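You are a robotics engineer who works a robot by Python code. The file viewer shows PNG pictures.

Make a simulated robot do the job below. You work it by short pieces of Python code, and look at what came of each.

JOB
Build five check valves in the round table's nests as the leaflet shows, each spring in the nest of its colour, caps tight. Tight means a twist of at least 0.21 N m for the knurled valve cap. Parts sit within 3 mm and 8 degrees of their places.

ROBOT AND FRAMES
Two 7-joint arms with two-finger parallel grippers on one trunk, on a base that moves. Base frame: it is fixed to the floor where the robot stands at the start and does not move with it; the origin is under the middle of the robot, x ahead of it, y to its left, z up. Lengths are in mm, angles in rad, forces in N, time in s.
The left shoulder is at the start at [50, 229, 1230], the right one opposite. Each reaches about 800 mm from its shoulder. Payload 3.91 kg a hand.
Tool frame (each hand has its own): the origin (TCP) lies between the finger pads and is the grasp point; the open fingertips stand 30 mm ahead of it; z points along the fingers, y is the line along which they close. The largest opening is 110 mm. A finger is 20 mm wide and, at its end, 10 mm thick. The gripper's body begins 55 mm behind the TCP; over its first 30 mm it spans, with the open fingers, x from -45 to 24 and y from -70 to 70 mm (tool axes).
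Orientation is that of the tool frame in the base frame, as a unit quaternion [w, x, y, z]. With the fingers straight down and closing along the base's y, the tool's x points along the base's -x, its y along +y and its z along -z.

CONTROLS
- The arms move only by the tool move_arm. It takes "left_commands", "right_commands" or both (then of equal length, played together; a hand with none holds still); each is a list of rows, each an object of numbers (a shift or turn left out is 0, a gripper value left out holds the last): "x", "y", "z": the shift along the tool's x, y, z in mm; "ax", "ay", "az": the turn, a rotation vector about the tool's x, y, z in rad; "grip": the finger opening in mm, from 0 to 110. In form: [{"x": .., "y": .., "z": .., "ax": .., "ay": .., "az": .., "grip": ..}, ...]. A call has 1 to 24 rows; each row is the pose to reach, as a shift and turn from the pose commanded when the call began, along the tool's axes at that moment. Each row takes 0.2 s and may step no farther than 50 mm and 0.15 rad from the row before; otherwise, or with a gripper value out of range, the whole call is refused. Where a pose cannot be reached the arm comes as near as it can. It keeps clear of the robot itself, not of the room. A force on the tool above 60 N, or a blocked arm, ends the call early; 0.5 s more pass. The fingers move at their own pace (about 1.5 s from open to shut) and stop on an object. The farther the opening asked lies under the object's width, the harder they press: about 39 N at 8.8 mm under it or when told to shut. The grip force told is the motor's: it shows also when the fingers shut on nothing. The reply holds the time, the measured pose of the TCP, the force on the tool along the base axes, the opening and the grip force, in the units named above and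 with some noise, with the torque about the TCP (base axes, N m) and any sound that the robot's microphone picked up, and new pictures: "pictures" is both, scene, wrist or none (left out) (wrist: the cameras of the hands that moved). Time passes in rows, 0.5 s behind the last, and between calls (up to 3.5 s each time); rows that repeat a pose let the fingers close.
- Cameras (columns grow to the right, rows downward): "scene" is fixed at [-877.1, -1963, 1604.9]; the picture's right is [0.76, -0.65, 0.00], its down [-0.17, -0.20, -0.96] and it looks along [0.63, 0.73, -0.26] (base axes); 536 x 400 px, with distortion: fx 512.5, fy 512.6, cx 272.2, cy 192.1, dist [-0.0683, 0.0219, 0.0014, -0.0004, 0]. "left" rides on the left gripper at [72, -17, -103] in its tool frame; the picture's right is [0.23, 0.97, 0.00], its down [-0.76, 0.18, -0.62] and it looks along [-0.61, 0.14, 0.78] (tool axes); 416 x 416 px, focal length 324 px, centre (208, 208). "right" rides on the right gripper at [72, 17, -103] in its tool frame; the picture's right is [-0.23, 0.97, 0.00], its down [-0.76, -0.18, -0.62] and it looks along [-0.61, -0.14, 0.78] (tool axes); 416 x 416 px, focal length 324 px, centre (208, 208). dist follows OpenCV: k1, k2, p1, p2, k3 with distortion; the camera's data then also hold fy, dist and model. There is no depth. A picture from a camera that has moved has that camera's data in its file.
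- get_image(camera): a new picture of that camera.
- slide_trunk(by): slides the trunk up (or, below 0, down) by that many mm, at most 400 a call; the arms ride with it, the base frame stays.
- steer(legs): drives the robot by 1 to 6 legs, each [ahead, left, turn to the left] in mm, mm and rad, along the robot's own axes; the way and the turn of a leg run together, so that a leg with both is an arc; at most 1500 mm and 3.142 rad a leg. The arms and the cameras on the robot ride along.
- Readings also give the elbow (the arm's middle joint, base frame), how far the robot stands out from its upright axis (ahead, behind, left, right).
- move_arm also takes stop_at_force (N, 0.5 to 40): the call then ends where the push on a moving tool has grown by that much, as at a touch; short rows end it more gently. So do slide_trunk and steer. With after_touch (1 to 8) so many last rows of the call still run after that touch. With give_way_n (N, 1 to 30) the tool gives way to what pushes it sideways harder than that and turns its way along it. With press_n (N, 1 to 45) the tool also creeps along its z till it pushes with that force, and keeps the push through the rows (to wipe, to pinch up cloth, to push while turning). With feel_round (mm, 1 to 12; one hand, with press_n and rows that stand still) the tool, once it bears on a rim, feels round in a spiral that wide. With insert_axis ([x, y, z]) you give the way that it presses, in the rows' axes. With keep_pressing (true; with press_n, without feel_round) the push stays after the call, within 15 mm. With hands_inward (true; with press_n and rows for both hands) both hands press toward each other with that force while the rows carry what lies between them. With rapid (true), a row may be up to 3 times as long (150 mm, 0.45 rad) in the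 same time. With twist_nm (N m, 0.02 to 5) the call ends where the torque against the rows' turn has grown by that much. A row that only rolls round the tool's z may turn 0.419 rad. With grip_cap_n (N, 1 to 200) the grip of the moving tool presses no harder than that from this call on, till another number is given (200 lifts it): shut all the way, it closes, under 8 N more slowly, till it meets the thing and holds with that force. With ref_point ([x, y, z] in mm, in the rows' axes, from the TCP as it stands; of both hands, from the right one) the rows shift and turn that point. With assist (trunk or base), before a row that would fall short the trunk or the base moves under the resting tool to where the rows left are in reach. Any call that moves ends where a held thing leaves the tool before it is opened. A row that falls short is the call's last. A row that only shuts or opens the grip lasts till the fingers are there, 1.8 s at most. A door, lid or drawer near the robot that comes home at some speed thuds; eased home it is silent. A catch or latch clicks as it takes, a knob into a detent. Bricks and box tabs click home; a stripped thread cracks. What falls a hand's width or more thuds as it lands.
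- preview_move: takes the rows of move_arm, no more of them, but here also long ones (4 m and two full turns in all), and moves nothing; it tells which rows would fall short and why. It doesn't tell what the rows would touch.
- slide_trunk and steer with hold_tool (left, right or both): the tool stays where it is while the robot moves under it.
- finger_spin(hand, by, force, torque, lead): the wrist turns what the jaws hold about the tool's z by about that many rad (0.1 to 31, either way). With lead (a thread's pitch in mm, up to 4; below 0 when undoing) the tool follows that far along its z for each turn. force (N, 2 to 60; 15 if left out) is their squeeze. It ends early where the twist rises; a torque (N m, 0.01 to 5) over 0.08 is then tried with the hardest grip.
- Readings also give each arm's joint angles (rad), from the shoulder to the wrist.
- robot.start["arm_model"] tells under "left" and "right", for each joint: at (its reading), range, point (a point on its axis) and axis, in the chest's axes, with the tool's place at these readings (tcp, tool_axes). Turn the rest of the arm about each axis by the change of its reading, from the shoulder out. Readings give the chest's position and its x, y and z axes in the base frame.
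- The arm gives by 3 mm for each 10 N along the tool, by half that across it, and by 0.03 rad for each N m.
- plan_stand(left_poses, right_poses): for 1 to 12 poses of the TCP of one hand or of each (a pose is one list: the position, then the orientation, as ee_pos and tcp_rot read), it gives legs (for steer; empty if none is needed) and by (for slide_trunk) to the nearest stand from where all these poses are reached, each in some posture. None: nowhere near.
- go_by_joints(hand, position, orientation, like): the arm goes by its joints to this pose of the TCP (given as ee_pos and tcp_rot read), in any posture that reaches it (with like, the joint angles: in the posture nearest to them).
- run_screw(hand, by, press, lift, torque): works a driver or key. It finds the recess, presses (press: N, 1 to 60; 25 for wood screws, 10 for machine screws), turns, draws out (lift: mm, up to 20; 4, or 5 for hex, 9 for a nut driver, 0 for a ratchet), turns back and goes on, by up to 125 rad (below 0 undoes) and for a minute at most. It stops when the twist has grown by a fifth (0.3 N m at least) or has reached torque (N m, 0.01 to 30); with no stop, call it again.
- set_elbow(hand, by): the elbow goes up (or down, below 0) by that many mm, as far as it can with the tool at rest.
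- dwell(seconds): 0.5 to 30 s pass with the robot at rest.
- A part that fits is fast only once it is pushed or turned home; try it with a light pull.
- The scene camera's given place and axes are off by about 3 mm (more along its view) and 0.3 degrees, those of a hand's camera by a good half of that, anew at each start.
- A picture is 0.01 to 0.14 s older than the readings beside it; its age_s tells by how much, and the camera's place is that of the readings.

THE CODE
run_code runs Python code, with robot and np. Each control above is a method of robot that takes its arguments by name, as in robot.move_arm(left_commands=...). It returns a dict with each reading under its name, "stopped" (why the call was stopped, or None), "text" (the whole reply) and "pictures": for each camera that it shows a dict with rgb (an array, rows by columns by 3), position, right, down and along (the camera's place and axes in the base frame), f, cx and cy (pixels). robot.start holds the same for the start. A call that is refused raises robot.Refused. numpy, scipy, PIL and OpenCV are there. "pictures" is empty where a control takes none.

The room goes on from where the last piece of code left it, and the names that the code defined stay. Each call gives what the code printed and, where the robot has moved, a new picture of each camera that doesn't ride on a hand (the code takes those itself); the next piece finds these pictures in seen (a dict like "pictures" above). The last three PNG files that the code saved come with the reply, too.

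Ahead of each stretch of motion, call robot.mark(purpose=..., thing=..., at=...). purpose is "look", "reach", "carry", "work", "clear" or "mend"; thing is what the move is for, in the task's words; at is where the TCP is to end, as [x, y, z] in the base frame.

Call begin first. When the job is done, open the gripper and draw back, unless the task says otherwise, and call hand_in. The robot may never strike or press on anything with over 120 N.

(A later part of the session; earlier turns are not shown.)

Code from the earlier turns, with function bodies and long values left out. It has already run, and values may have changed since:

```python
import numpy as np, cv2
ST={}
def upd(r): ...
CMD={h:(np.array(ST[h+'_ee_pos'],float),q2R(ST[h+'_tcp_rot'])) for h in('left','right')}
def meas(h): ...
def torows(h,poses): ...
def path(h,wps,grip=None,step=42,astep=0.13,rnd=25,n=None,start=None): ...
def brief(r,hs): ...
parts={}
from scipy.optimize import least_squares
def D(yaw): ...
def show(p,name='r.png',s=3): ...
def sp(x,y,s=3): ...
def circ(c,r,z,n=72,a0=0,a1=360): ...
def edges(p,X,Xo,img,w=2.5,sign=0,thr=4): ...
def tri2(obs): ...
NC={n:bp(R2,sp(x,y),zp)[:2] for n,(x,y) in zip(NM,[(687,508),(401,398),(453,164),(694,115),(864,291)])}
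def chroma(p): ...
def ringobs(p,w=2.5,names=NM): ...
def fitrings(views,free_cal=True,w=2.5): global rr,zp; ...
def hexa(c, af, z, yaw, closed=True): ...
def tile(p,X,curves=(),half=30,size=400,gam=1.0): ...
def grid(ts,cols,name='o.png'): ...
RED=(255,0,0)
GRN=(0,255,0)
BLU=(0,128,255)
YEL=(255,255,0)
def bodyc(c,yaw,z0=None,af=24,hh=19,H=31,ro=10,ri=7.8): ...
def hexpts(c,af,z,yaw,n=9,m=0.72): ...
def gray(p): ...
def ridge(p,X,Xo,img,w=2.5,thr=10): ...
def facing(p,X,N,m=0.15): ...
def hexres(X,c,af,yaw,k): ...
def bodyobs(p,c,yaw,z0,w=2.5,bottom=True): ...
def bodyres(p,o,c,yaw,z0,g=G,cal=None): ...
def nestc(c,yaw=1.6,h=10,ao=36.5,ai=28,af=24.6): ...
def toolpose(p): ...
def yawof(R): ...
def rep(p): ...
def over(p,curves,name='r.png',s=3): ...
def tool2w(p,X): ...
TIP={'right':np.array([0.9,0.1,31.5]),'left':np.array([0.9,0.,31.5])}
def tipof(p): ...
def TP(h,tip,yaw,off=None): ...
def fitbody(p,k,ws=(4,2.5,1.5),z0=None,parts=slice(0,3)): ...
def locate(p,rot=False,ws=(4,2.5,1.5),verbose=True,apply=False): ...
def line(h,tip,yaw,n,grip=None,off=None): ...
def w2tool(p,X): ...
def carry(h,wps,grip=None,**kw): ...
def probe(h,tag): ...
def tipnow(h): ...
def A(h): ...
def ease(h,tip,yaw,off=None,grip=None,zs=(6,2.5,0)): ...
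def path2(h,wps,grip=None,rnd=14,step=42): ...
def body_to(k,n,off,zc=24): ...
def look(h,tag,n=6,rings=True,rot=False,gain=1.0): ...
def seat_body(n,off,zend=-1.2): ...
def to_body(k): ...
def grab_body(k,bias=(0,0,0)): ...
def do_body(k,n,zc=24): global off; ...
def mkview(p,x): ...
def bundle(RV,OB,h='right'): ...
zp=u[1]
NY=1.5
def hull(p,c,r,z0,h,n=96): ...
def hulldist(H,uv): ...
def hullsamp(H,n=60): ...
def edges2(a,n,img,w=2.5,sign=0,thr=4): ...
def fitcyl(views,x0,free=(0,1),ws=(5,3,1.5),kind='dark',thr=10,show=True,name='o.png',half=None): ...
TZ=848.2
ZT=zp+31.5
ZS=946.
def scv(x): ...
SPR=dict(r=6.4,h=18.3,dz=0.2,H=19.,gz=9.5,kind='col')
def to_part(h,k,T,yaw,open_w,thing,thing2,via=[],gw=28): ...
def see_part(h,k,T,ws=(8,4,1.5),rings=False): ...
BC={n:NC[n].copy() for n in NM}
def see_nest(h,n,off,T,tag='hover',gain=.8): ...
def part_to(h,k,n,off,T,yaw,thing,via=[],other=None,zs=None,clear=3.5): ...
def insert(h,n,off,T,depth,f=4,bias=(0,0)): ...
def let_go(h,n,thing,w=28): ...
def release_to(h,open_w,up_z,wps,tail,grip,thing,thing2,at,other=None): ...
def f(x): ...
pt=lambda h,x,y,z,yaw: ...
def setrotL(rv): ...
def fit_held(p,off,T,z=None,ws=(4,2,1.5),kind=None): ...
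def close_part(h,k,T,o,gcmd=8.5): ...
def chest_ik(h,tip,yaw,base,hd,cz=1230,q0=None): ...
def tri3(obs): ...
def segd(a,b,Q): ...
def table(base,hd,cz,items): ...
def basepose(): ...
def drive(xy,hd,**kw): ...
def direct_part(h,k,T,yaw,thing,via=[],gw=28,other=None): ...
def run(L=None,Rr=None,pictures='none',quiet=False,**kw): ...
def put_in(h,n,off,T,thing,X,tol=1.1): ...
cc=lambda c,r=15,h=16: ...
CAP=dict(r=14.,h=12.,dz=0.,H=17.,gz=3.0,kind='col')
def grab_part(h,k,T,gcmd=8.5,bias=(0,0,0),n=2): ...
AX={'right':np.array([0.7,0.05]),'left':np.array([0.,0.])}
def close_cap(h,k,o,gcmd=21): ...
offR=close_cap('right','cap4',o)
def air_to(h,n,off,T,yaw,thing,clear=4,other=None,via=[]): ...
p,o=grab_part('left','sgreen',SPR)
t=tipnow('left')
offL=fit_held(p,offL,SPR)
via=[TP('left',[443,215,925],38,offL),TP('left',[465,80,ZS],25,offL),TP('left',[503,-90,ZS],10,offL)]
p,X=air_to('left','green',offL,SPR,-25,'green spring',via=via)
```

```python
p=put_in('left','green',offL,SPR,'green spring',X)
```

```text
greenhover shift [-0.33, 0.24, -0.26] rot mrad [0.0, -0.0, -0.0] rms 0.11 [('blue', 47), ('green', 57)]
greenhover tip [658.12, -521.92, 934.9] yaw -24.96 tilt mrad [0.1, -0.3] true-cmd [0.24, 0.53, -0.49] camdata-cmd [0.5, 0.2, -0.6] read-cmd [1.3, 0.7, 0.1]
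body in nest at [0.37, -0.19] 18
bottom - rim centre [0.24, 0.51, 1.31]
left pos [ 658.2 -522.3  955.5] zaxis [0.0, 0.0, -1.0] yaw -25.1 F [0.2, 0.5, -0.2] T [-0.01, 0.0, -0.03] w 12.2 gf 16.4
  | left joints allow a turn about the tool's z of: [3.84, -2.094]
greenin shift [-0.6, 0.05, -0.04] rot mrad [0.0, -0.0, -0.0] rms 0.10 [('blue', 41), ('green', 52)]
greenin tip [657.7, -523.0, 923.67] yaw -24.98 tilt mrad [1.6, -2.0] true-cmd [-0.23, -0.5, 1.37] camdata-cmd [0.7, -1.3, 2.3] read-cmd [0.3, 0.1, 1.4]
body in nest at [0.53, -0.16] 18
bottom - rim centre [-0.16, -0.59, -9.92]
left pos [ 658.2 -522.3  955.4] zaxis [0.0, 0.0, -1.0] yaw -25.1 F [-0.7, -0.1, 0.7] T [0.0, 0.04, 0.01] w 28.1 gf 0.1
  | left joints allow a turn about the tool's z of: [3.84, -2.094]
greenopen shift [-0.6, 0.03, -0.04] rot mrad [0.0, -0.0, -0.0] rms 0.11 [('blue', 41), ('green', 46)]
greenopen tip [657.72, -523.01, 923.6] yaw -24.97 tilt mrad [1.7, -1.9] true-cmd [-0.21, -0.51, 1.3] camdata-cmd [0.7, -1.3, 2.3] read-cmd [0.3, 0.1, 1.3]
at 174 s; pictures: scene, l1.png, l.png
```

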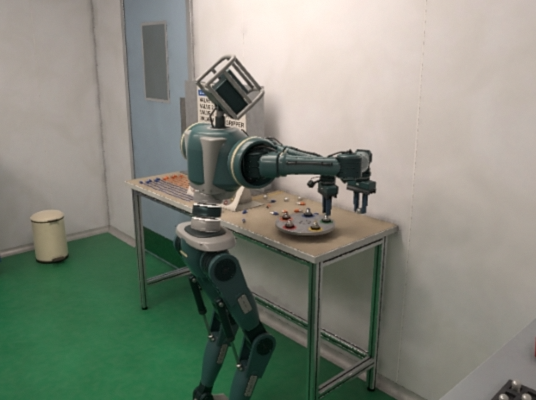

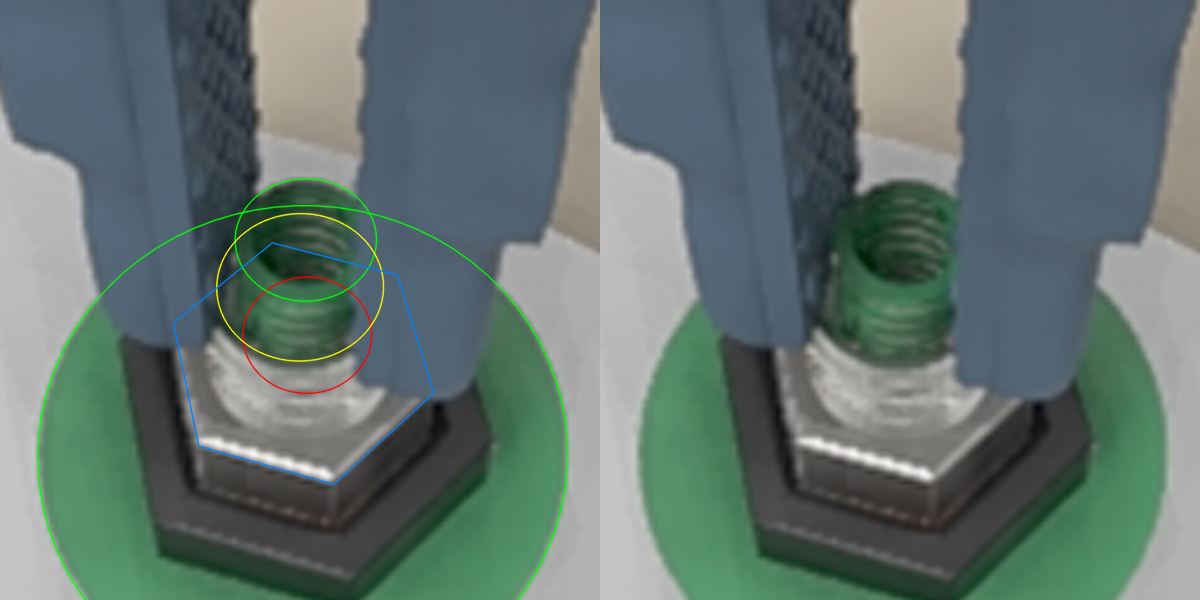

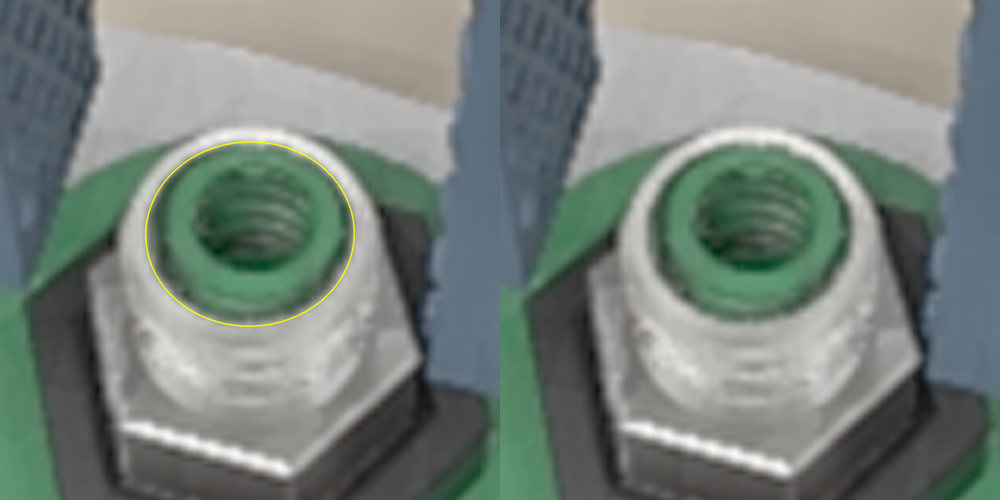

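```python
BC['green']=NC['green']+[0.45,-0.15]
c=parts['cap5'];zh=TZ+26;t=tipnow('left')
lp=path('left',[TP('left',[t[0],t[1],ZS],-25),TP('left',[515,-120,ZS],5),TP('left',[468,-35,ZS-5],15),TP('left',[*c,ZS-20],15),TP('left',[*c,zh+9],15)],rnd=14,grip=44)+ease('left',[*c,zh],15,zs=(4,0),grip=44)
YR=55
rp=path('right',[TP('right',[500,-490,ZS+12],YR,offR),TP('right',[*BC['red'],ZT+15],YR,offR)],rnd=16,n=len(lp)-3)+ease('right',[*BC['red'],ZT+4],YR,offR,zs=(5.5,2.2,0))
print(len(lp),len(rp))
r=robot.preview_move(left_commands=torows('left',lp[:24]),right_commands=torows('right',rp[:24]));print(r['text'])
assert 'every row' in r['text']
robot.mark(purpose='carry',thing='knurled valve cap',at=[*NC['red'],ZT+28])
r=run(L=lp,Rr=rp)
p,X=see_nest('right','red',offR,CAP);print(ST['right_joint angles'])
pl5=look('left','cap5hover',rings=False,gain=.7)
x,_=fitcyl([pl5],[*c,CAP['r'],TZ,CAP['h']],kind='col',ws=(8,4,2,1.5),thr=6);parts['cap5']=x[:2]
```

```text
19 19
every row is in reach
left pos [460.1 -17.6 906.4] zaxis [-0.001, -0.006, -1.0] yaw 14.6 F [0.9, 0.0, 0.0] T [0.01, -0.02, -0.01] w 43.8 gf 0.1
right pos [ 491.1 -471.   960.1] zaxis [-0.003, 0.001, -1.0] yaw 55.0 F [0.3, 0.5, -1.0] T [-0.03, 0.01, -0.01] w 27.5 gf 23.7
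  | left joints allow a turn about the tool's z of: [4.014, -2.094]
  | right joints allow a turn about the tool's z of: [5.76, -0.349]
redhover shift [0.43, 0.11, -0.34] rot mrad [-0.0, -0.0, 0.0] rms 0.14 [('red', 55), ('orange', 26), ('green', 39), ('yellow', 46)]
redhover tip [490.65, -471.38, 928.7] yaw 54.89 tilt mrad [-2.0, 2.4] true-cmd [0.15, 1.49, -0.23] camdata-cmd [-0.6, 2.3, 0.6] read-cmd [0.0, 1.3, -0.6]
body in nest at [0.77, 0.49] 18
bottom - rim centre [0.08, 1.57, 3.77]
[1.527, 0.41, -1.782, 2.108, -1.721, 1.395, -2.52]
cap5hover tip [460.92, -18.09, 874.32] yaw 14.60 tilt mrad [-0.6, -3.3] true-cmd [-1.06, 0.52, 0.12] camdata-cmd [-1.3, 0.6, 0.0] read-cmd [-1.9, 0.9, 0.4]
cyl [464.29, -17.91, 13.91, 848.2, 13.54] med 0.20 [55]
at 178 s; pictures: scene, r.png, o.png
```

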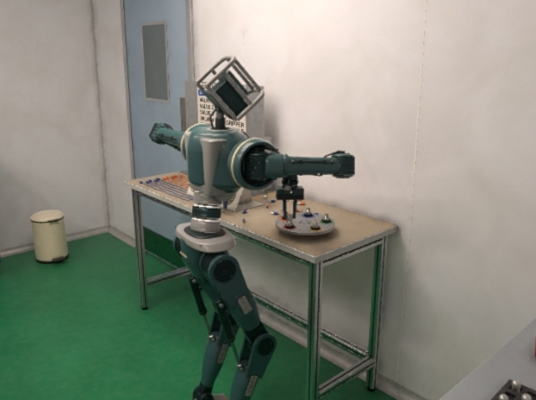

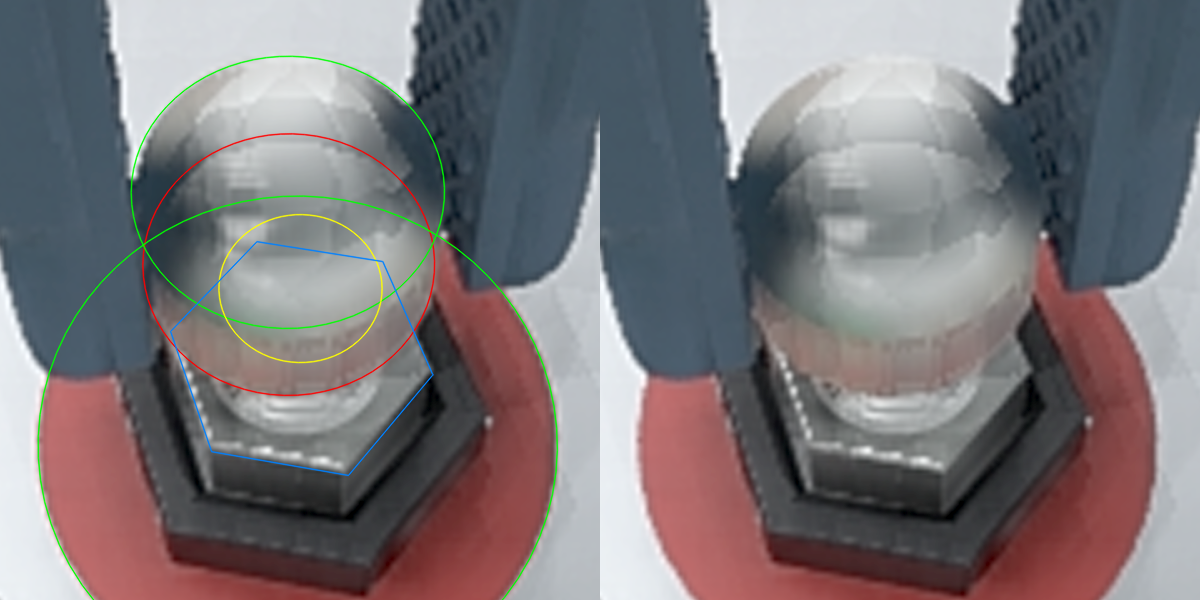

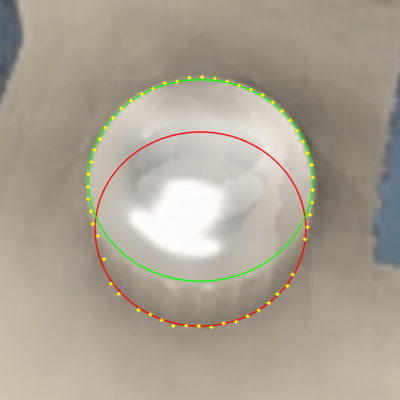

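```python
BC['red']=NC['red']+[0.5,0.25]
def set_cap(h,n,off,zend=-11,f=6):
    yaw=yawof(CMD[h][1]);zs=[2.0,-0.5]+list(np.arange(-3,zend-.1,-2.))
    r=run(**{A(h):[(*TP(h,[*BC[n],ZT+z],yaw,off),None) for z in zs]},stop_at_force=f)
    return see_nest(h,n,off,CAP,'set',gain=1 if r['stopped'] else .3)
p,X=set_cap('right','red',offR)
```

```text
resync right 5.8
right pos [ 490.5 -472.7  951.5] zaxis [-0.003, 0.001, -1.0] yaw 55.0 F [0.5, 0.4, -0.4] T [0.01, 0.0, 0.0] w 27.5 gf 23.2
STOPPED stopped in row 7 (right hand): the force on the tool changed by as much as was asked; the commanded pose now lies on the row's line, as far along as the tool got
  | right joints allow a turn about the tool's z of: [5.76, -0.524]
  | stopped in row 7 (right hand): the force on the tool changed by as much as was asked; the commanded pose now lies on the row's line, as far along as the tool got
redset shift [-0.1, 0.15, -0.1] rot mrad [0.0, 0.0, -0.0] rms 0.15 [('red', 32), ('orange', 19), ('green', 37), ('yellow', 44)]
redset tip [489.88, -472.79, 919.01] yaw 54.92 tilt mrad [0.3, 1.6] true-cmd [-0.13, 0.49, -0.69] camdata-cmd [-0.1, 0.7, -1.3] read-cmd [0.0, 0.0, 0.0]
body in nest at [0.03, 0.06] 16
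bottom - rim centre [-0.58, -0.03, -5.91]
at 180 s; pictures: scene, r.png
```

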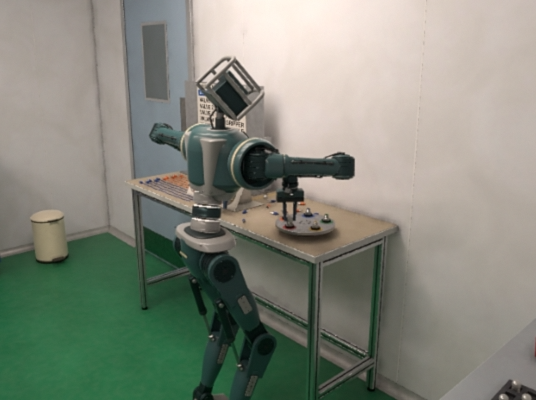

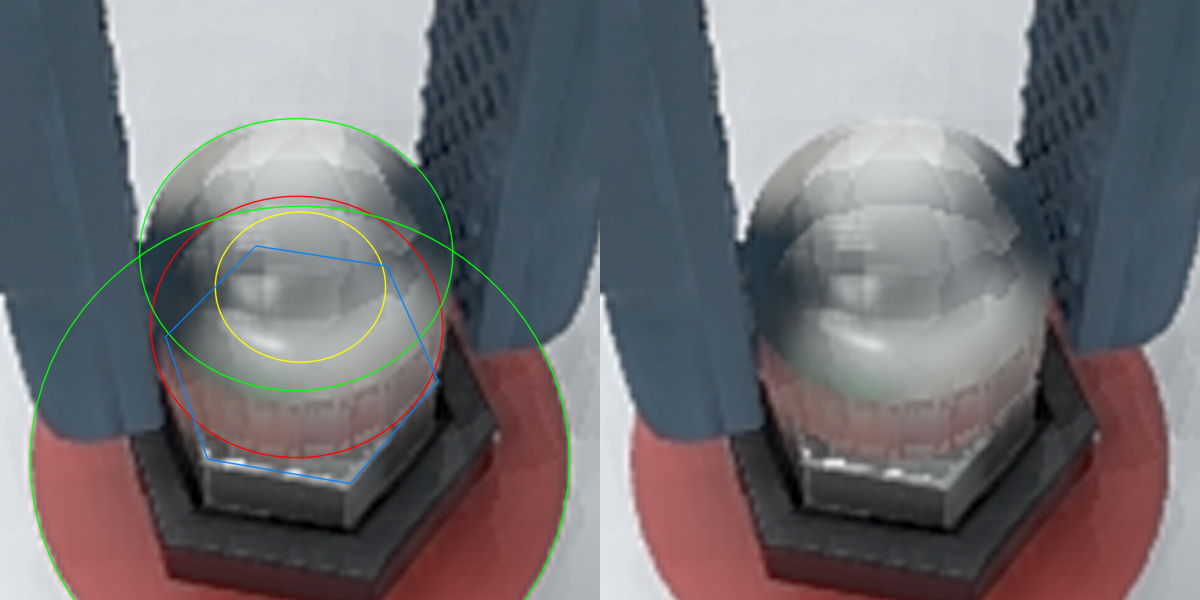

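```python
BC['red']=NC['red']+[0.05,0.05]
def stroke(h,ang,press=6,twist=0.12,step=0.4,**kw):
    n=int(np.ceil(abs(ang)/step));rows=[dict(az=float(ang*(i+1)/n)) for i in range(n)]
    y0=yawof(meas(h)[1]);q0=ST[h+'_joint angles'][6];z0=ST[h+'_ee_pos'][2]
    a=dict(kw)
    if press: a['press_n']=press
    if twist: a['twist_nm']=twist
    r=upd(robot.move_arm(**{h+'_commands':rows},pictures='none',**a));brief(r,[h])
    m,Rm=meas(h);CMD[h]=(m,D(yawof(Rm)))
    print('rolled %.2f'%abs(ST[h+'_joint angles'][6]-q0),'dz %.1f'%(m[2]-z0));return r
r=robot.preview_move(right_commands=[dict(az=0.4*(i+1)) for i in range(13)]);print(r['text'])
assert 'every row' in r['text']
robot.mark(purpose='work',thing='knurled valve cap',at=[*NC['red'],ZT+24])
r=stroke('right',5.2,grip_cap_n=13)
p,X=see_nest('right','red',offR,CAP,'turn',gain=0);show(p,'r2.png')
```

```text
every row is in reach
right pos [ 490.9 -470.6  948.5] zaxis [-0.001, -0.002, -1.0] yaw 116.9 F [0.6, -0.7, 4.4] T [-0.04, -0.04, 0.05] w 27.7 gf 12.7
  | right joints allow a turn about the tool's z of: [0.524, -5.585]
rolled 5.07 dz -3.0
redturn shift [-1.03, -0.17, 0.83] rot mrad [-0.0, 0.0, 0.0] rms 0.23 [('red', 35), ('orange', 45)]
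redturn tip [489.82, -472.16, 917.5] yaw 116.85 tilt mrad [-1.7, -2.8] true-cmd [-1.34, -0.74, 0.8] camdata-cmd [-0.7, -1.3, -0.1] read-cmd [0.0, 0.0, 0.0]
body in nest at [-0.23, 0.55] 17
bottom - rim centre [-0.35, 0.79, -7.43]
at 184 s; pictures: scene, r.png, r2.png
```

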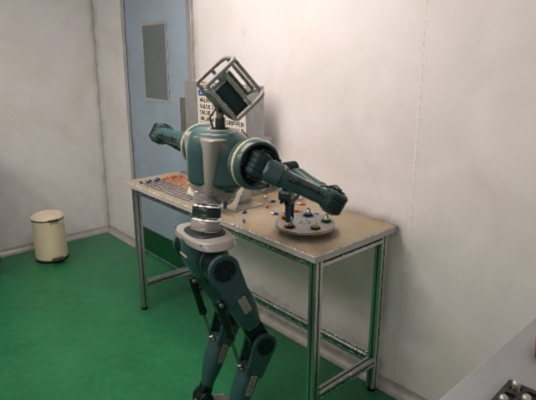

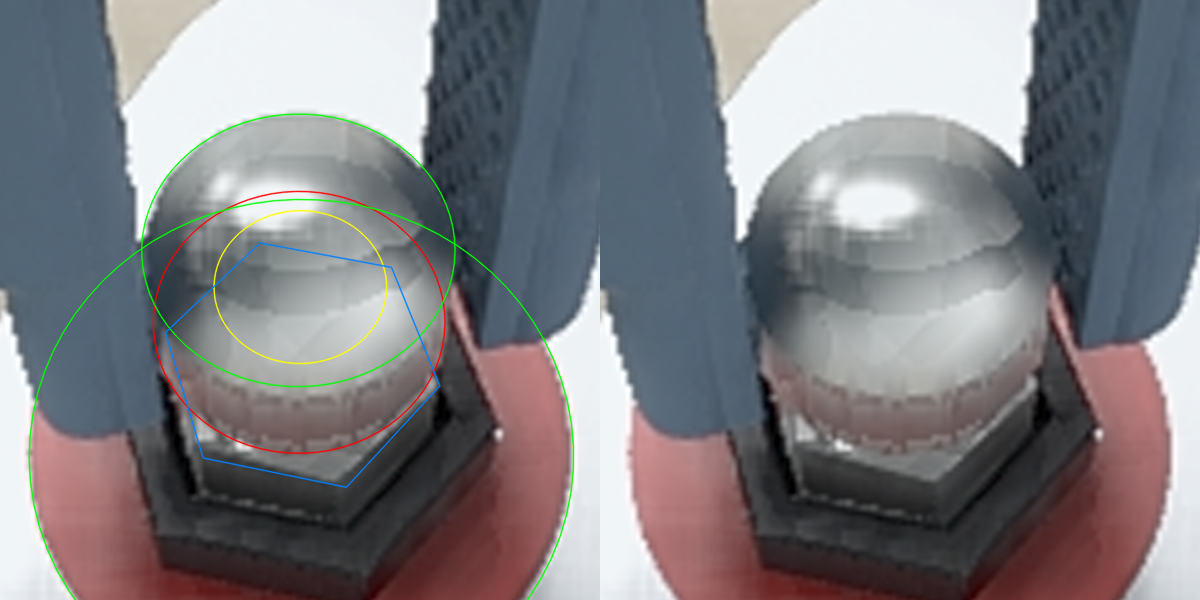

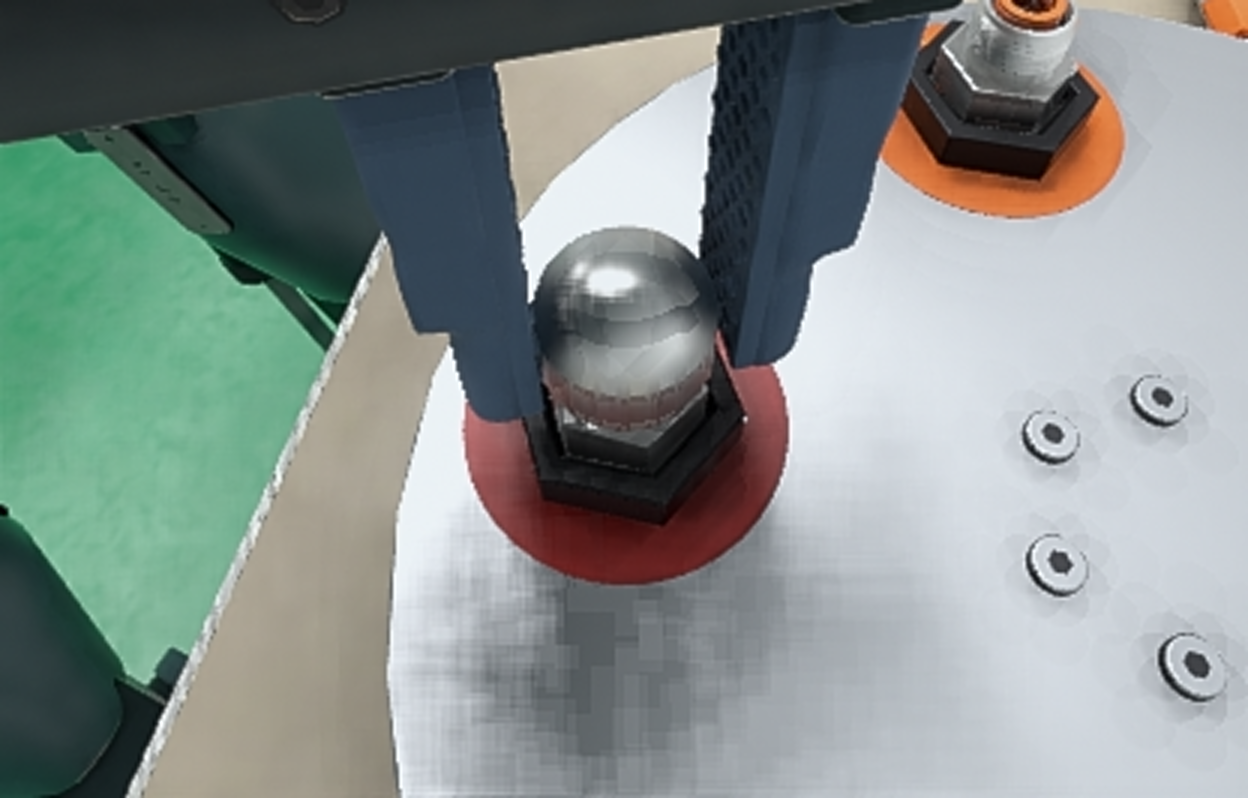

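```python
print(ST['right_elbow'],ST['right_joint angles'])
def rewind(h,ang,up=1.3,shift=(0,0),gclose=21,**kw):
    r=upd(robot.move_arm(**{h+'_commands':[dict(grip=35.5)]},pictures='none',**kw))
    n=int(np.ceil(ang/0.41));d=CMD[h][1].T@np.array([shift[0],shift[1],up])
    rows=[dict(x=float(d[0]),y=float(d[1]),z=float(d[2]),az=float(-ang*(i+1)/n),grip=35.5) for i in range(n)]
    try: r=upd(robot.move_arm(**{h+'_commands':rows},pictures='none'))
    except robot.Refused as e:
        print('refused',e);r=upd(robot.move_arm(**{h+'_commands':[dict(x=float(d[0]),y=float(d[1]),z=float(d[2]),grip=35.5)]+rows},pictures='none'))
    brief(r,[h]);m,Rm=meas(h);CMD[h]=(m,D(yawof(Rm)))
rewind('right',5.2,shift=(0.2,-0.5))
p=look('right','redback');print(ST['right_elbow'],ST['right_joint angles'])
def fit_cap_on(p,n,z0,show=True):
    x=z0
    for w in(4,2,1.5):
        a,nn=hullsamp(hull(p,BC[n],CAP['r'],x,CAP['h']),90);m=abs(nn[:,1])>.6
        uv,ok=edges2(a[m],nn[m],p['rgb'].astype(float),w,0,8)
        s=least_squares(lambda z:hulldist(hull(p,BC[n],CAP['r'],z[0],CAP['h']),uv[ok]),[x],loss='cauchy',f_scale=.4);x=s.x[0]
    print('cap bottom - rim %.2f'%(x-ZT),'med %.2f'%np.median(abs(s.fun)))
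    if show: grid([tile(p,[*BC[n],ZT-5],[(circ(BC[n],CAP['r'],x),RED),(circ(BC[n],CAP['r'],x+CAP['h']),GRN),(hexa(BC[n],24,zp+16.6,NY),BLU),(uv[ok],YEL)],half=60,size=600,gam=.8),tile(p,[*BC[n],ZT-5],half=60,size=600,gam=.8)],2,p['hand'][0]+'.png')
    return x
zc=fit_cap_on(p,'red',ZT-7.4)
```

```text
[437.9, -764.1, 1079.1] [1.04, 0.408, -1.347, 2.1, -1.995, 1.806, 2.552]
right pos [ 489.4 -474.   950.4] zaxis [-0.003, 0.001, -1.0] yaw 55.0 F [-0.1, 0.1, 0.1] T [0.01, -0.02, -0.02] w 35.4 gf 0.1
  | right joints allow a turn about the tool's z of: [5.76, -0.524]
redback shift [1.21, 0.73, 0.23] rot mrad [-0.0, -0.0, 0.0] rms 0.15 [('red', 43), ('orange', 23), ('green', 37), ('yellow', 44)]
redback tip [490.25, -473.54, 918.31] yaw 54.96 tilt mrad [-3.7, 3.3] true-cmd [1.46, 0.98, -0.29] camdata-cmd [0.6, 0.6, -1.1] read-cmd [0.0, 0.0, 0.0]
[470.5, -769.6, 1199.6] [1.504, 0.414, -1.805, 2.101, -1.756, 1.375, -2.525]
cap bottom - rim -6.46 med 0.48
at 188 s; pictures: scene, r.png
```

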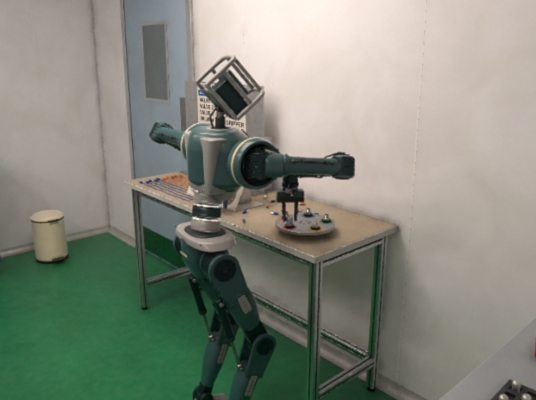

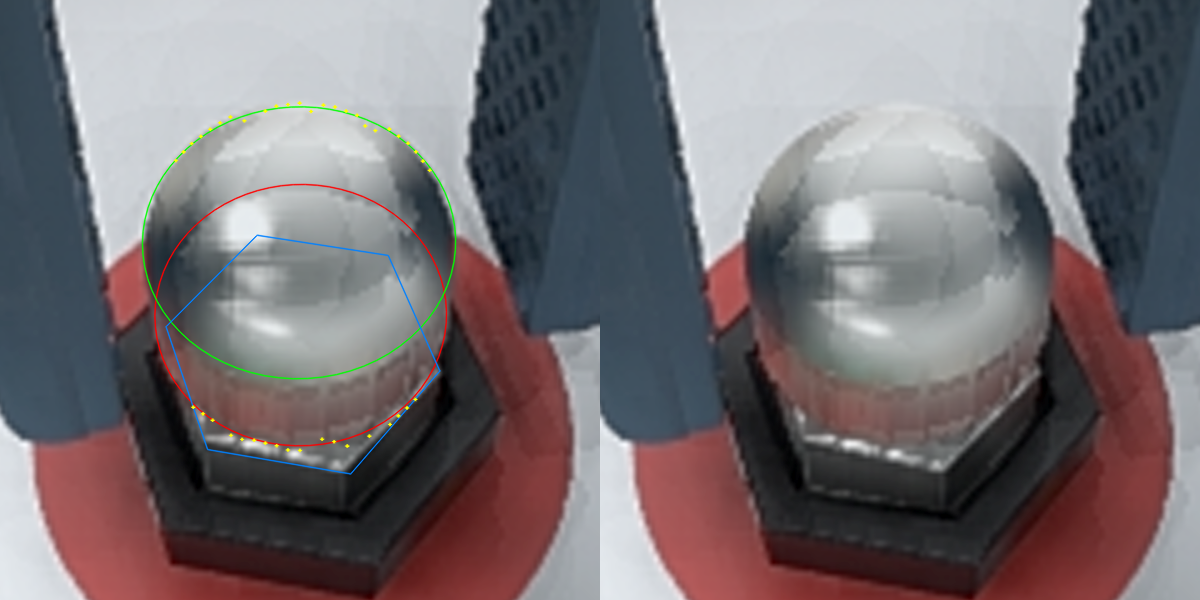

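```python
def regrip(h,n,off,z=None):
    X=CMD[h][0]+CMD[h][1]@np.r_[AX[h],off[2]];d=np.r_[BC[n]-X[:2],0 if z is None else z-X[2]]
    d=CMD[h][1].T@d*0.8
    rows=[dict(grip=21)] if np.linalg.norm(d)<0.7 else [dict(x=float(d[0]),y=float(d[1]),z=float(d[2]),grip=21)]*3
    r=upd(robot.move_arm(**{h+'_commands':rows},pictures='none'));brief(r,[h])
regrip('right','red',offR)
r=stroke('right',5.2,press=5,twist=0.12)
p=look('right','redturn',gain=0);print((tool2w(p,offR)-[*BC['red'],ZT]).round(2).tolist());show(p,'r2.png')
```

```text
right pos [ 489.3 -474.   950.4] zaxis [-0.002, 0.004, -1.0] yaw 55.1 F [-0.7, 0.0, 0.3] T [0.03, 0.02, -0.02] w 27.8 gf 11.3
  | right joints allow a turn about the tool's z of: [5.76, -0.524]
right pos [ 490.  -473.3  949.4] zaxis [-0.001, 0.003, -1.0] yaw 116.7 F [0.0, -0.2, 4.3] T [-0.01, -0.01, 0.06] w 27.8 gf 11.2
  | right joints allow a turn about the tool's z of: [0.524, -5.585]
rolled 5.06 dz -1.0
redturn shift [-0.22, 0.81, -0.35] rot mrad [-0.0, 0.0, 0.0] rms 0.20 [('red', 31), ('orange', 43)]
redturn tip [490.09, -472.99, 916.36] yaw 116.61 tilt mrad [-0.5, 5.5] true-cmd [-0.2, 0.88, -1.24] camdata-cmd [0.0, 0.2, -2.0] read-cmd [0.0, 0.0, 0.0]
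[-0.06, -0.01, -8.57]
at 192 s; pictures: scene, r2.png
```

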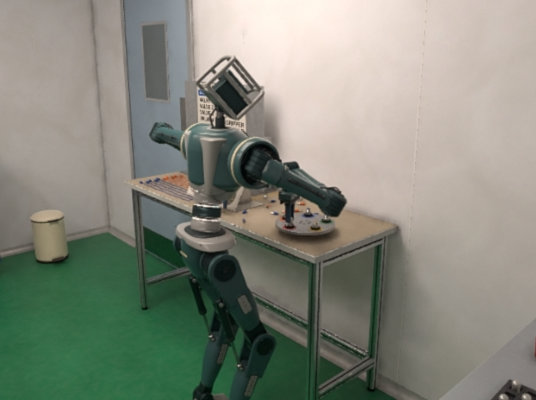

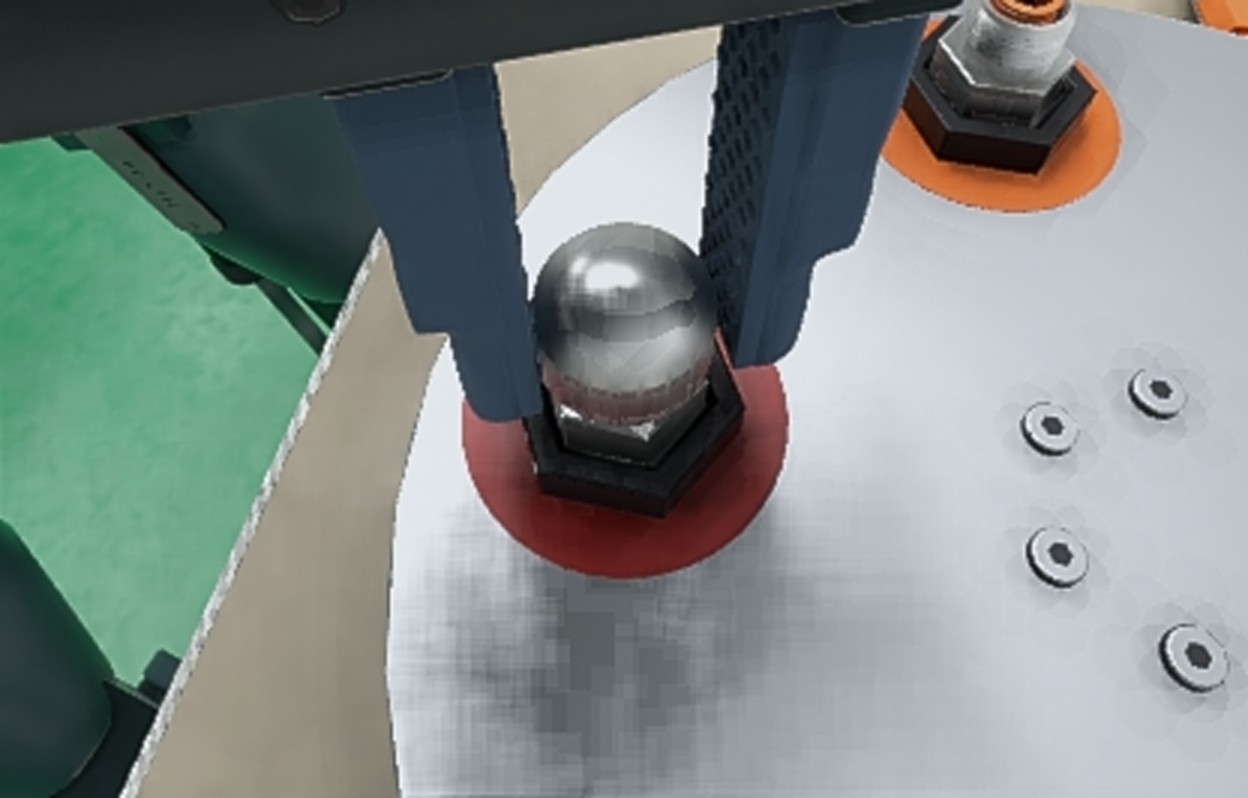

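```python
rewind('right',5.2,up=1.2)
p=look('right','redback');zc=fit_cap_on(p,'red',ZT-8.3)
regrip('right','red',offR)
r=stroke('right',5.2,press=5,twist=0.12)
p=look('right','redturn',gain=0);print((tool2w(p,offR)-[*BC['red'],ZT]).round(2).tolist());show(p,'r2.png')
```

```text
right pos [ 490.3 -472.2  947.3] zaxis [-0.005, -0.003, -1.0] yaw 55.3 F [1.1, -0.3, -0.3] T [0.01, -0.02, 0.01] w 35.6 gf 0.0
  | right joints allow a turn about the tool's z of: [5.76, -0.524]
redback shift [0.27, -0.01, 0.6] rot mrad [-0.0, -0.0, 0.0] rms 0.12 [('red', 33), ('orange', 21), ('green', 36), ('yellow', 42)]
redback tip [489.51, -472.8, 915.53] yaw 55.15 tilt mrad [-3.7, -1.3] true-cmd [-0.18, 0.07, 0.03] camdata-cmd [-1.0, 0.2, -1.3] read-cmd [0.0, 0.0, 0.0]
cap bottom - rim -7.53 med 0.38
right pos [ 490.7 -472.2  947.4] zaxis [-0.003, -0.004, -1.0] yaw 55.0 F [0.1, 0.3, -0.2] T [0.0, 0.01, 0.01] w 27.8 gf 11.2
  | right joints allow a turn about the tool's z of: [5.76, -0.524]
right pos [ 490.  -472.7  946.2] zaxis [0.0, 0.004, -1.0] yaw 116.7 F [-0.1, -0.1, 5.0] T [-0.01, 0.04, 0.03] w 27.8 gf 10.8
  | right joints allow a turn about the tool's z of: [0.524, -5.585]
rolled 5.04 dz -1.2
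redturn shift [-0.01, 0.49, -0.74] rot mrad [-0.0, 0.0, 0.0] rms 0.20 [('red', 33), ('orange', 43)]
redturn tip [489.89, -472.46, 913.72] yaw 116.60 tilt mrad [-0.7, 4.6] true-cmd [-0.4, 0.83, -0.68] camdata-cmd [-0.9, 0.8, 0.1] read-cmd [0.0, 0.0, 0.0]
[-0.27, 0.52, -11.21]
at 201 s; pictures: scene, r.png, r2.png
```

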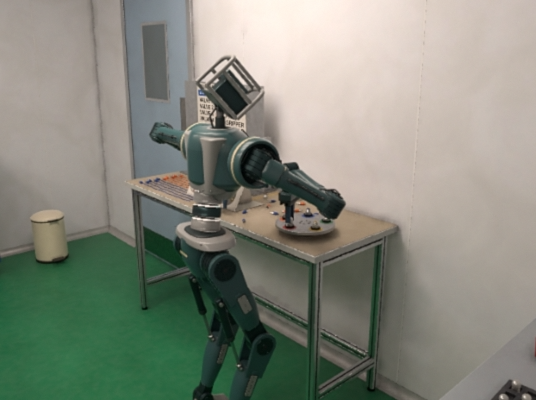

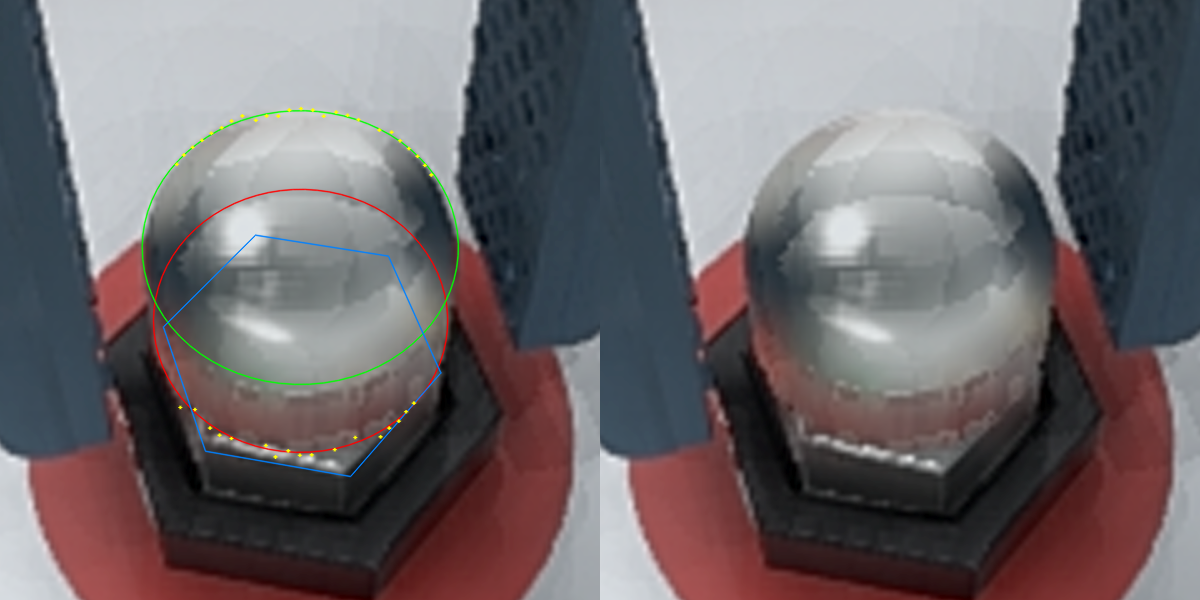

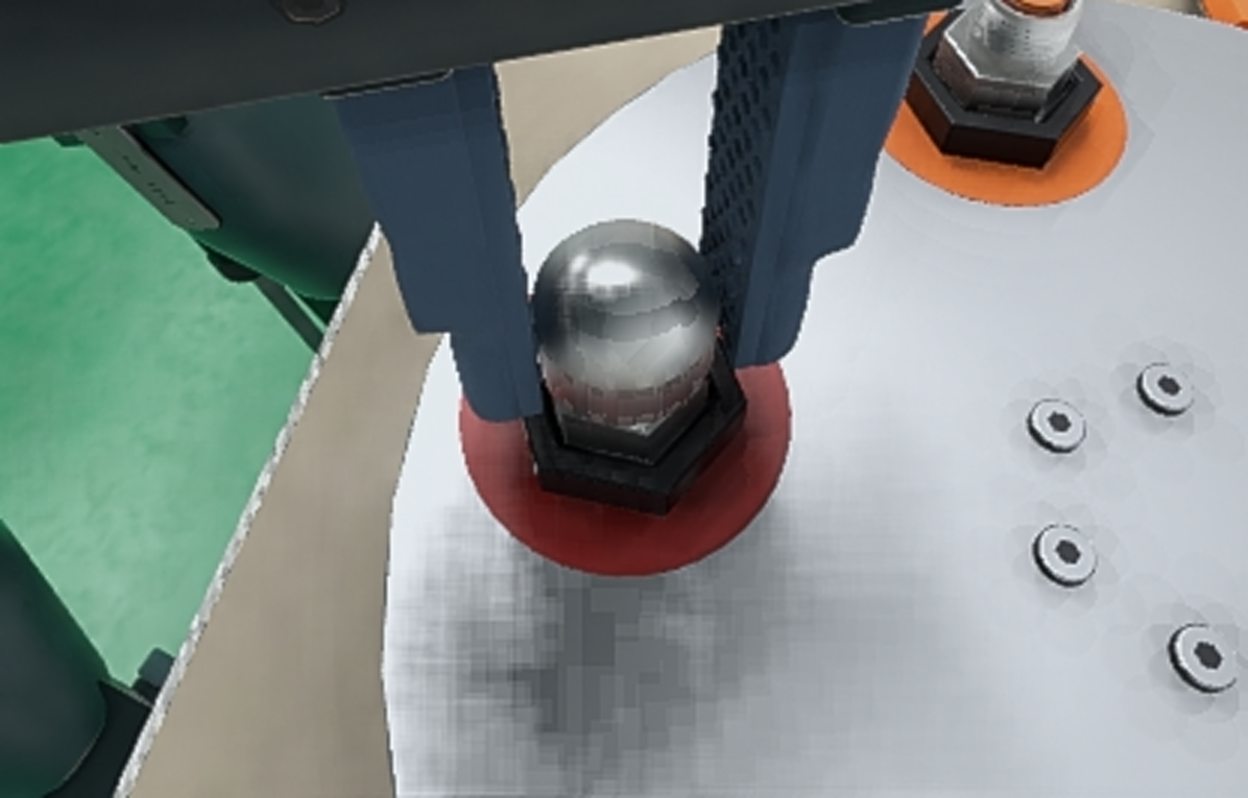

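```python
rewind('right',5.2,up=2.6)
p=look('right','redback');zc=fit_cap_on(p,'red',ZT-9.3)
regrip('right','red',offR)
r=stroke('right',5.2,press=5,twist=0.12)
p=look('right','redturn',gain=0);print((tool2w(p,offR)-[*BC['red'],ZT]).round(2).tolist());show(p,'r2.png')
```

```text
refused row 1 steps farther than a row can; nothing moved
right pos [ 488.9 -473.8  948.1] zaxis [-0.004, -0.002, -1.0] yaw 55.2 F [0.0, -0.3, 0.5] T [-0.01, 0.01, -0.01] w 35.6 gf 0.0
  | right joints allow a turn about the tool's z of: [5.76, -0.524]
redback shift [0.46, 0.78, 0.03] rot mrad [0.0, 0.0, -0.0] rms 0.15 [('red', 36), ('orange', 21), ('green', 36), ('yellow', 42)]
redback tip [488.8, -473.51, 915.58] yaw 55.10 tilt mrad [-1.7, 0.3] true-cmd [0.45, 0.91, -0.72] camdata-cmd [-0.0, 0.3, -1.7] read-cmd [0.0, 0.0, 0.0]
cap bottom - rim -9.09 med 0.40
right pos [ 489.9 -473.3  947.3] zaxis [-0.002, -0.001, -1.0] yaw 55.2 F [0.2, -1.1, -0.1] T [0.01, -0.03, -0.01] w 27.6 gf 11.0
  | right joints allow a turn about the tool's z of: [5.76, -0.524]
right pos [ 490.9 -473.2  945.6] zaxis [-0.001, -0.006, -1.0] yaw -157.0 F [-0.4, -1.5, -1.4] T [-0.05, 0.0, -0.02] w 27.5 gf 13.6
STOPPED stopped in row 11 (right hand): the torque grew by the amount asked; the commanded pose is now the measured one
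  | right joints allow a turn about the tool's z of: [2.094, -4.189]
  | stopped in row 11 (right hand): the torque grew by the amount asked; the commanded pose is now the measured one
rolled 3.61 dz -1.7
redturn shift [-0.81, 0.63, -1.42] rot mrad [-0.0, 0.0, -0.0] rms 0.08 [('red', 31), ('orange', 18)]
redturn tip [490.9, -472.32, 912.7] yaw -157.04 tilt mrad [0.6, -4.0] true-cmd [-0.78, 0.74, -1.1] camdata-cmd [0.1, 0.3, 0.7] read-cmd [0.0, 0.0, 0.0]
[0.67, 0.43, -12.23]
at 209 s; pictures: scene, r.png, r2.png
```

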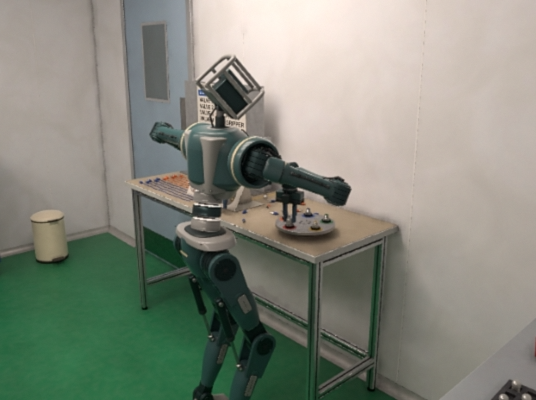

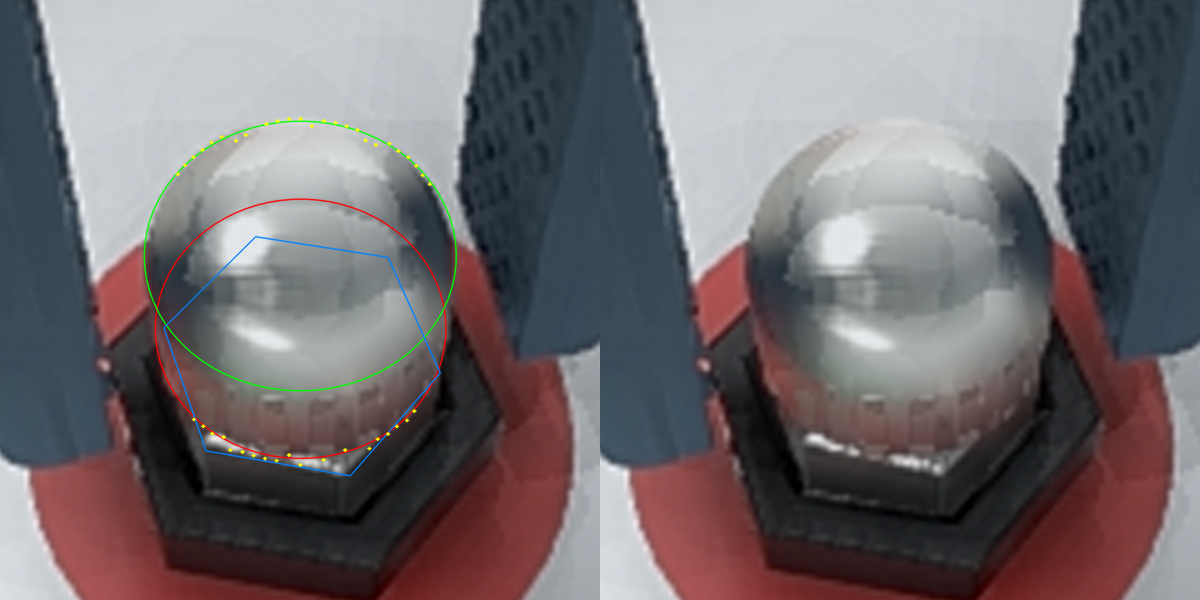

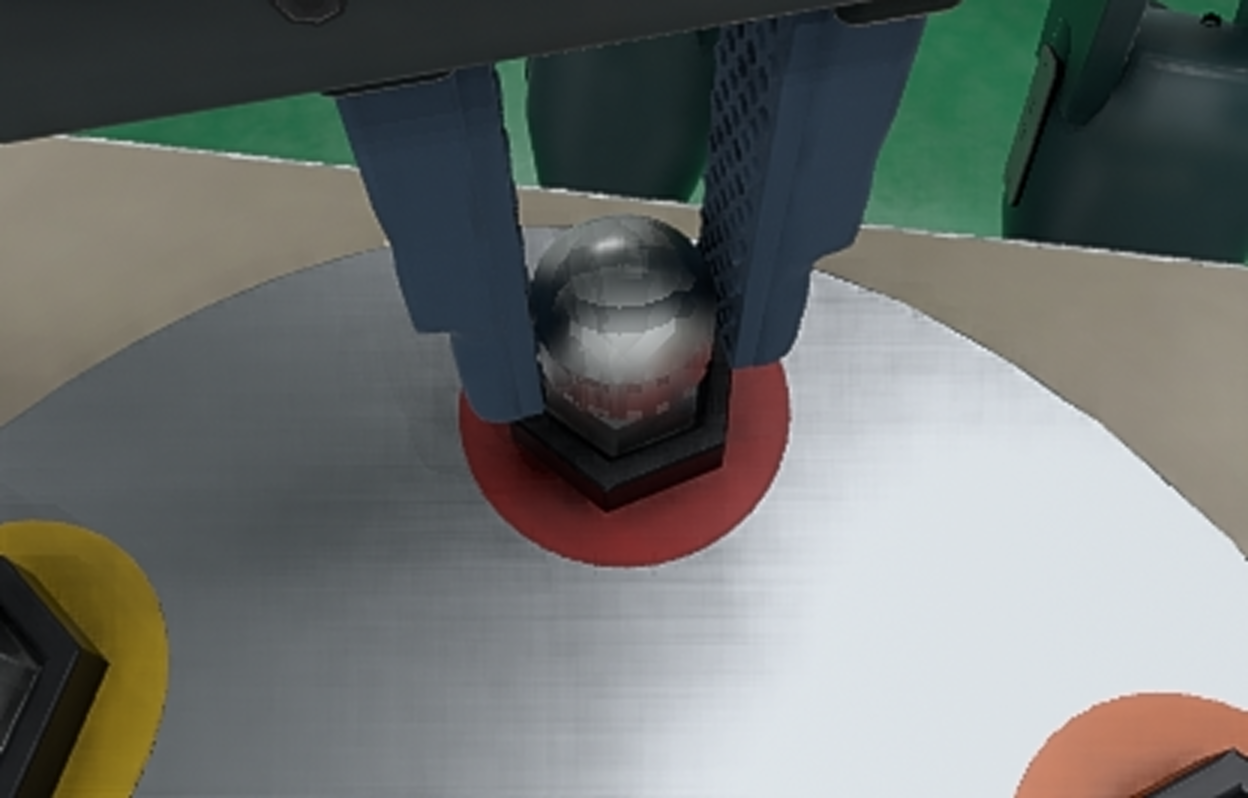

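```python
def tighten(h,twist=0.28,step=0.025,n=24,press=4,cap=25):
    y0=yawof(meas(h)[1])
    rows=[dict(az=step*(i+1),grip=19) for i in range(n)]
    r=upd(robot.move_arm(**{h+'_commands':rows},pictures='none',twist_nm=twist,press_n=press,grip_cap_n=cap));brief(r,[h])
    m,Rm=meas(h);CMD[h]=(m,D(yawof(Rm)));print('turned %.1f deg'%((y0-yawof(Rm)+180)%360-180));return r
r=tighten('right')
```

```text
right pos [ 491.  -473.2  945.6] zaxis [0.003, -0.006, -1.0] yaw -165.8 F [0.1, -0.2, -0.2] T [0.0, -0.01, 0.03] w 26.8 gf 22.7
STOPPED stopped in row 8 (right hand): the torque grew by the amount asked; the commanded pose is now the measured one
  | right joints allow a turn about the tool's z of: [1.92, -4.363]
  | stopped in row 8 (right hand): the torque grew by the amount asked; the commanded pose is now the measured one
turned 8.7 deg
at 211 s; pictures: scene
```

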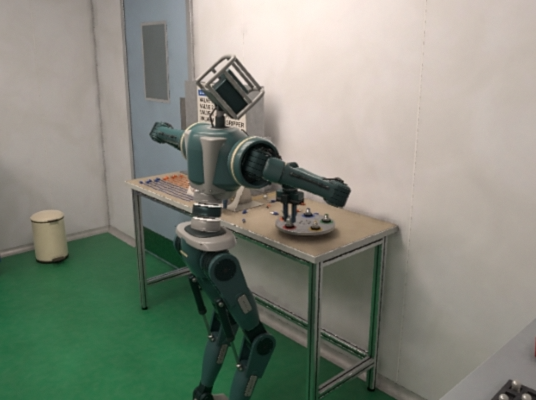

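```python
def prove(h,a=0.03,lim=0.55):
    y0=yawof(meas(h)[1])
    rows=[dict(az=a*k) for k in(.4,.75,1,1,1,1)]
    r=upd(robot.move_arm(**{h+'_commands':rows},pictures='none',twist_nm=lim));brief(r,[h])
    m,Rm=meas(h);CMD[h]=(m,D(yawof(Rm)));print('turned %.1f deg'%((y0-yawof(Rm)+180)%360-180));print(r['text']);return r
r=prove('right')
```

```text
right pos [ 491.1 -473.2  945.6] zaxis [-0.001, -0.006, -1.0] yaw -166.9 F [-1.1, -1.2, -0.2] T [-0.1, 0.04, 0.15] w 26.8 gf 22.5
  | right joints allow a turn about the tool's z of: [1.92, -4.363]
turned 1.2 deg
t: 212.3
left_ee_pos: [459.9, -17.8, 906.7]
left_tcp_rot: [0.0, -0.127, 0.992, -0.002]
left_ft_force: [1.1, 0.6, -0.1]
left_mean force: [0.03, 0.08, -0.29]
left_wrist_torque: [0.02, 0.01, 0.0]
left_grip_width: 43.8
left_gripper_force: 0.1
left_joint angles: [1.278, 1.817, -1.871, 2.313, 1.208, -1.098, 0.963]
left_elbow: [250.7, 142.2, 1240.1]
right_ee_pos: [491.1, -473.2, 945.6]
right_tcp_rot: [0.003, 0.994, 0.114, -0.001]
right_ft_force: [-1.1, -1.2, -0.2]
right_mean force: [-1.4, -1.95, 0.14]
right_wrist_torque: [-0.1, 0.04, 0.15]
right_grip_width: 26.8
right_gripper_force: 22.5
right_joint angles: [1.136, 0.424, -1.47, 2.089, -1.958, 1.698, 1.255]
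right_elbow: [446.5, -768.6, 1107.8]
right joints allow a turn about the tool's z of: [1.92, -4.363]
trunk travel left (down, up): [-448.0, 55.0]
robot x, y, heading: [181.0, -389.6, -0.141]
stands out: [417.0, 295.0, 597.0, 395.0]
chest position: [181.8, -390.2, 1227.3]
chest axes: [[0.9907, -0.1362, 0.0001], [0.1362, 0.9907, 0.0002], [-0.0002, -0.0002, 1.0]]
at 212 s; pictures: scene
```

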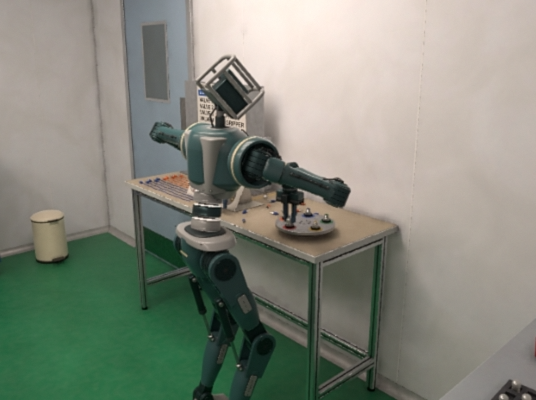

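```python
def prove(h,a=0.03,lim=0.55):
    y0=yawof(meas(h)[1])
    rows=[dict(az=a*k) for k in(.35,.7,1,1)]
    r=upd(robot.move_arm(**{h+'_commands':rows},pictures='none',twist_nm=lim));brief(r,[h])
    m,Rm=meas(h);CMD[h]=(m,D(yawof(Rm)));print('turned %.1f deg'%((y0-yawof(Rm)+180)%360-180));return r
r=prove('right',0.045,0.3)
```

```text
right pos [ 491.1 -473.7  944.9] zaxis [-0.001, -0.008, -1.0] yaw -169.7 F [-1.9, -2.1, 3.1] T [0.01, 0.03, 0.15] w 27.0 gf 23.3
  | right joints allow a turn about the tool's z of: [1.745, -4.363]
turned 2.8 deg
at 214 s; pictures: scene
```

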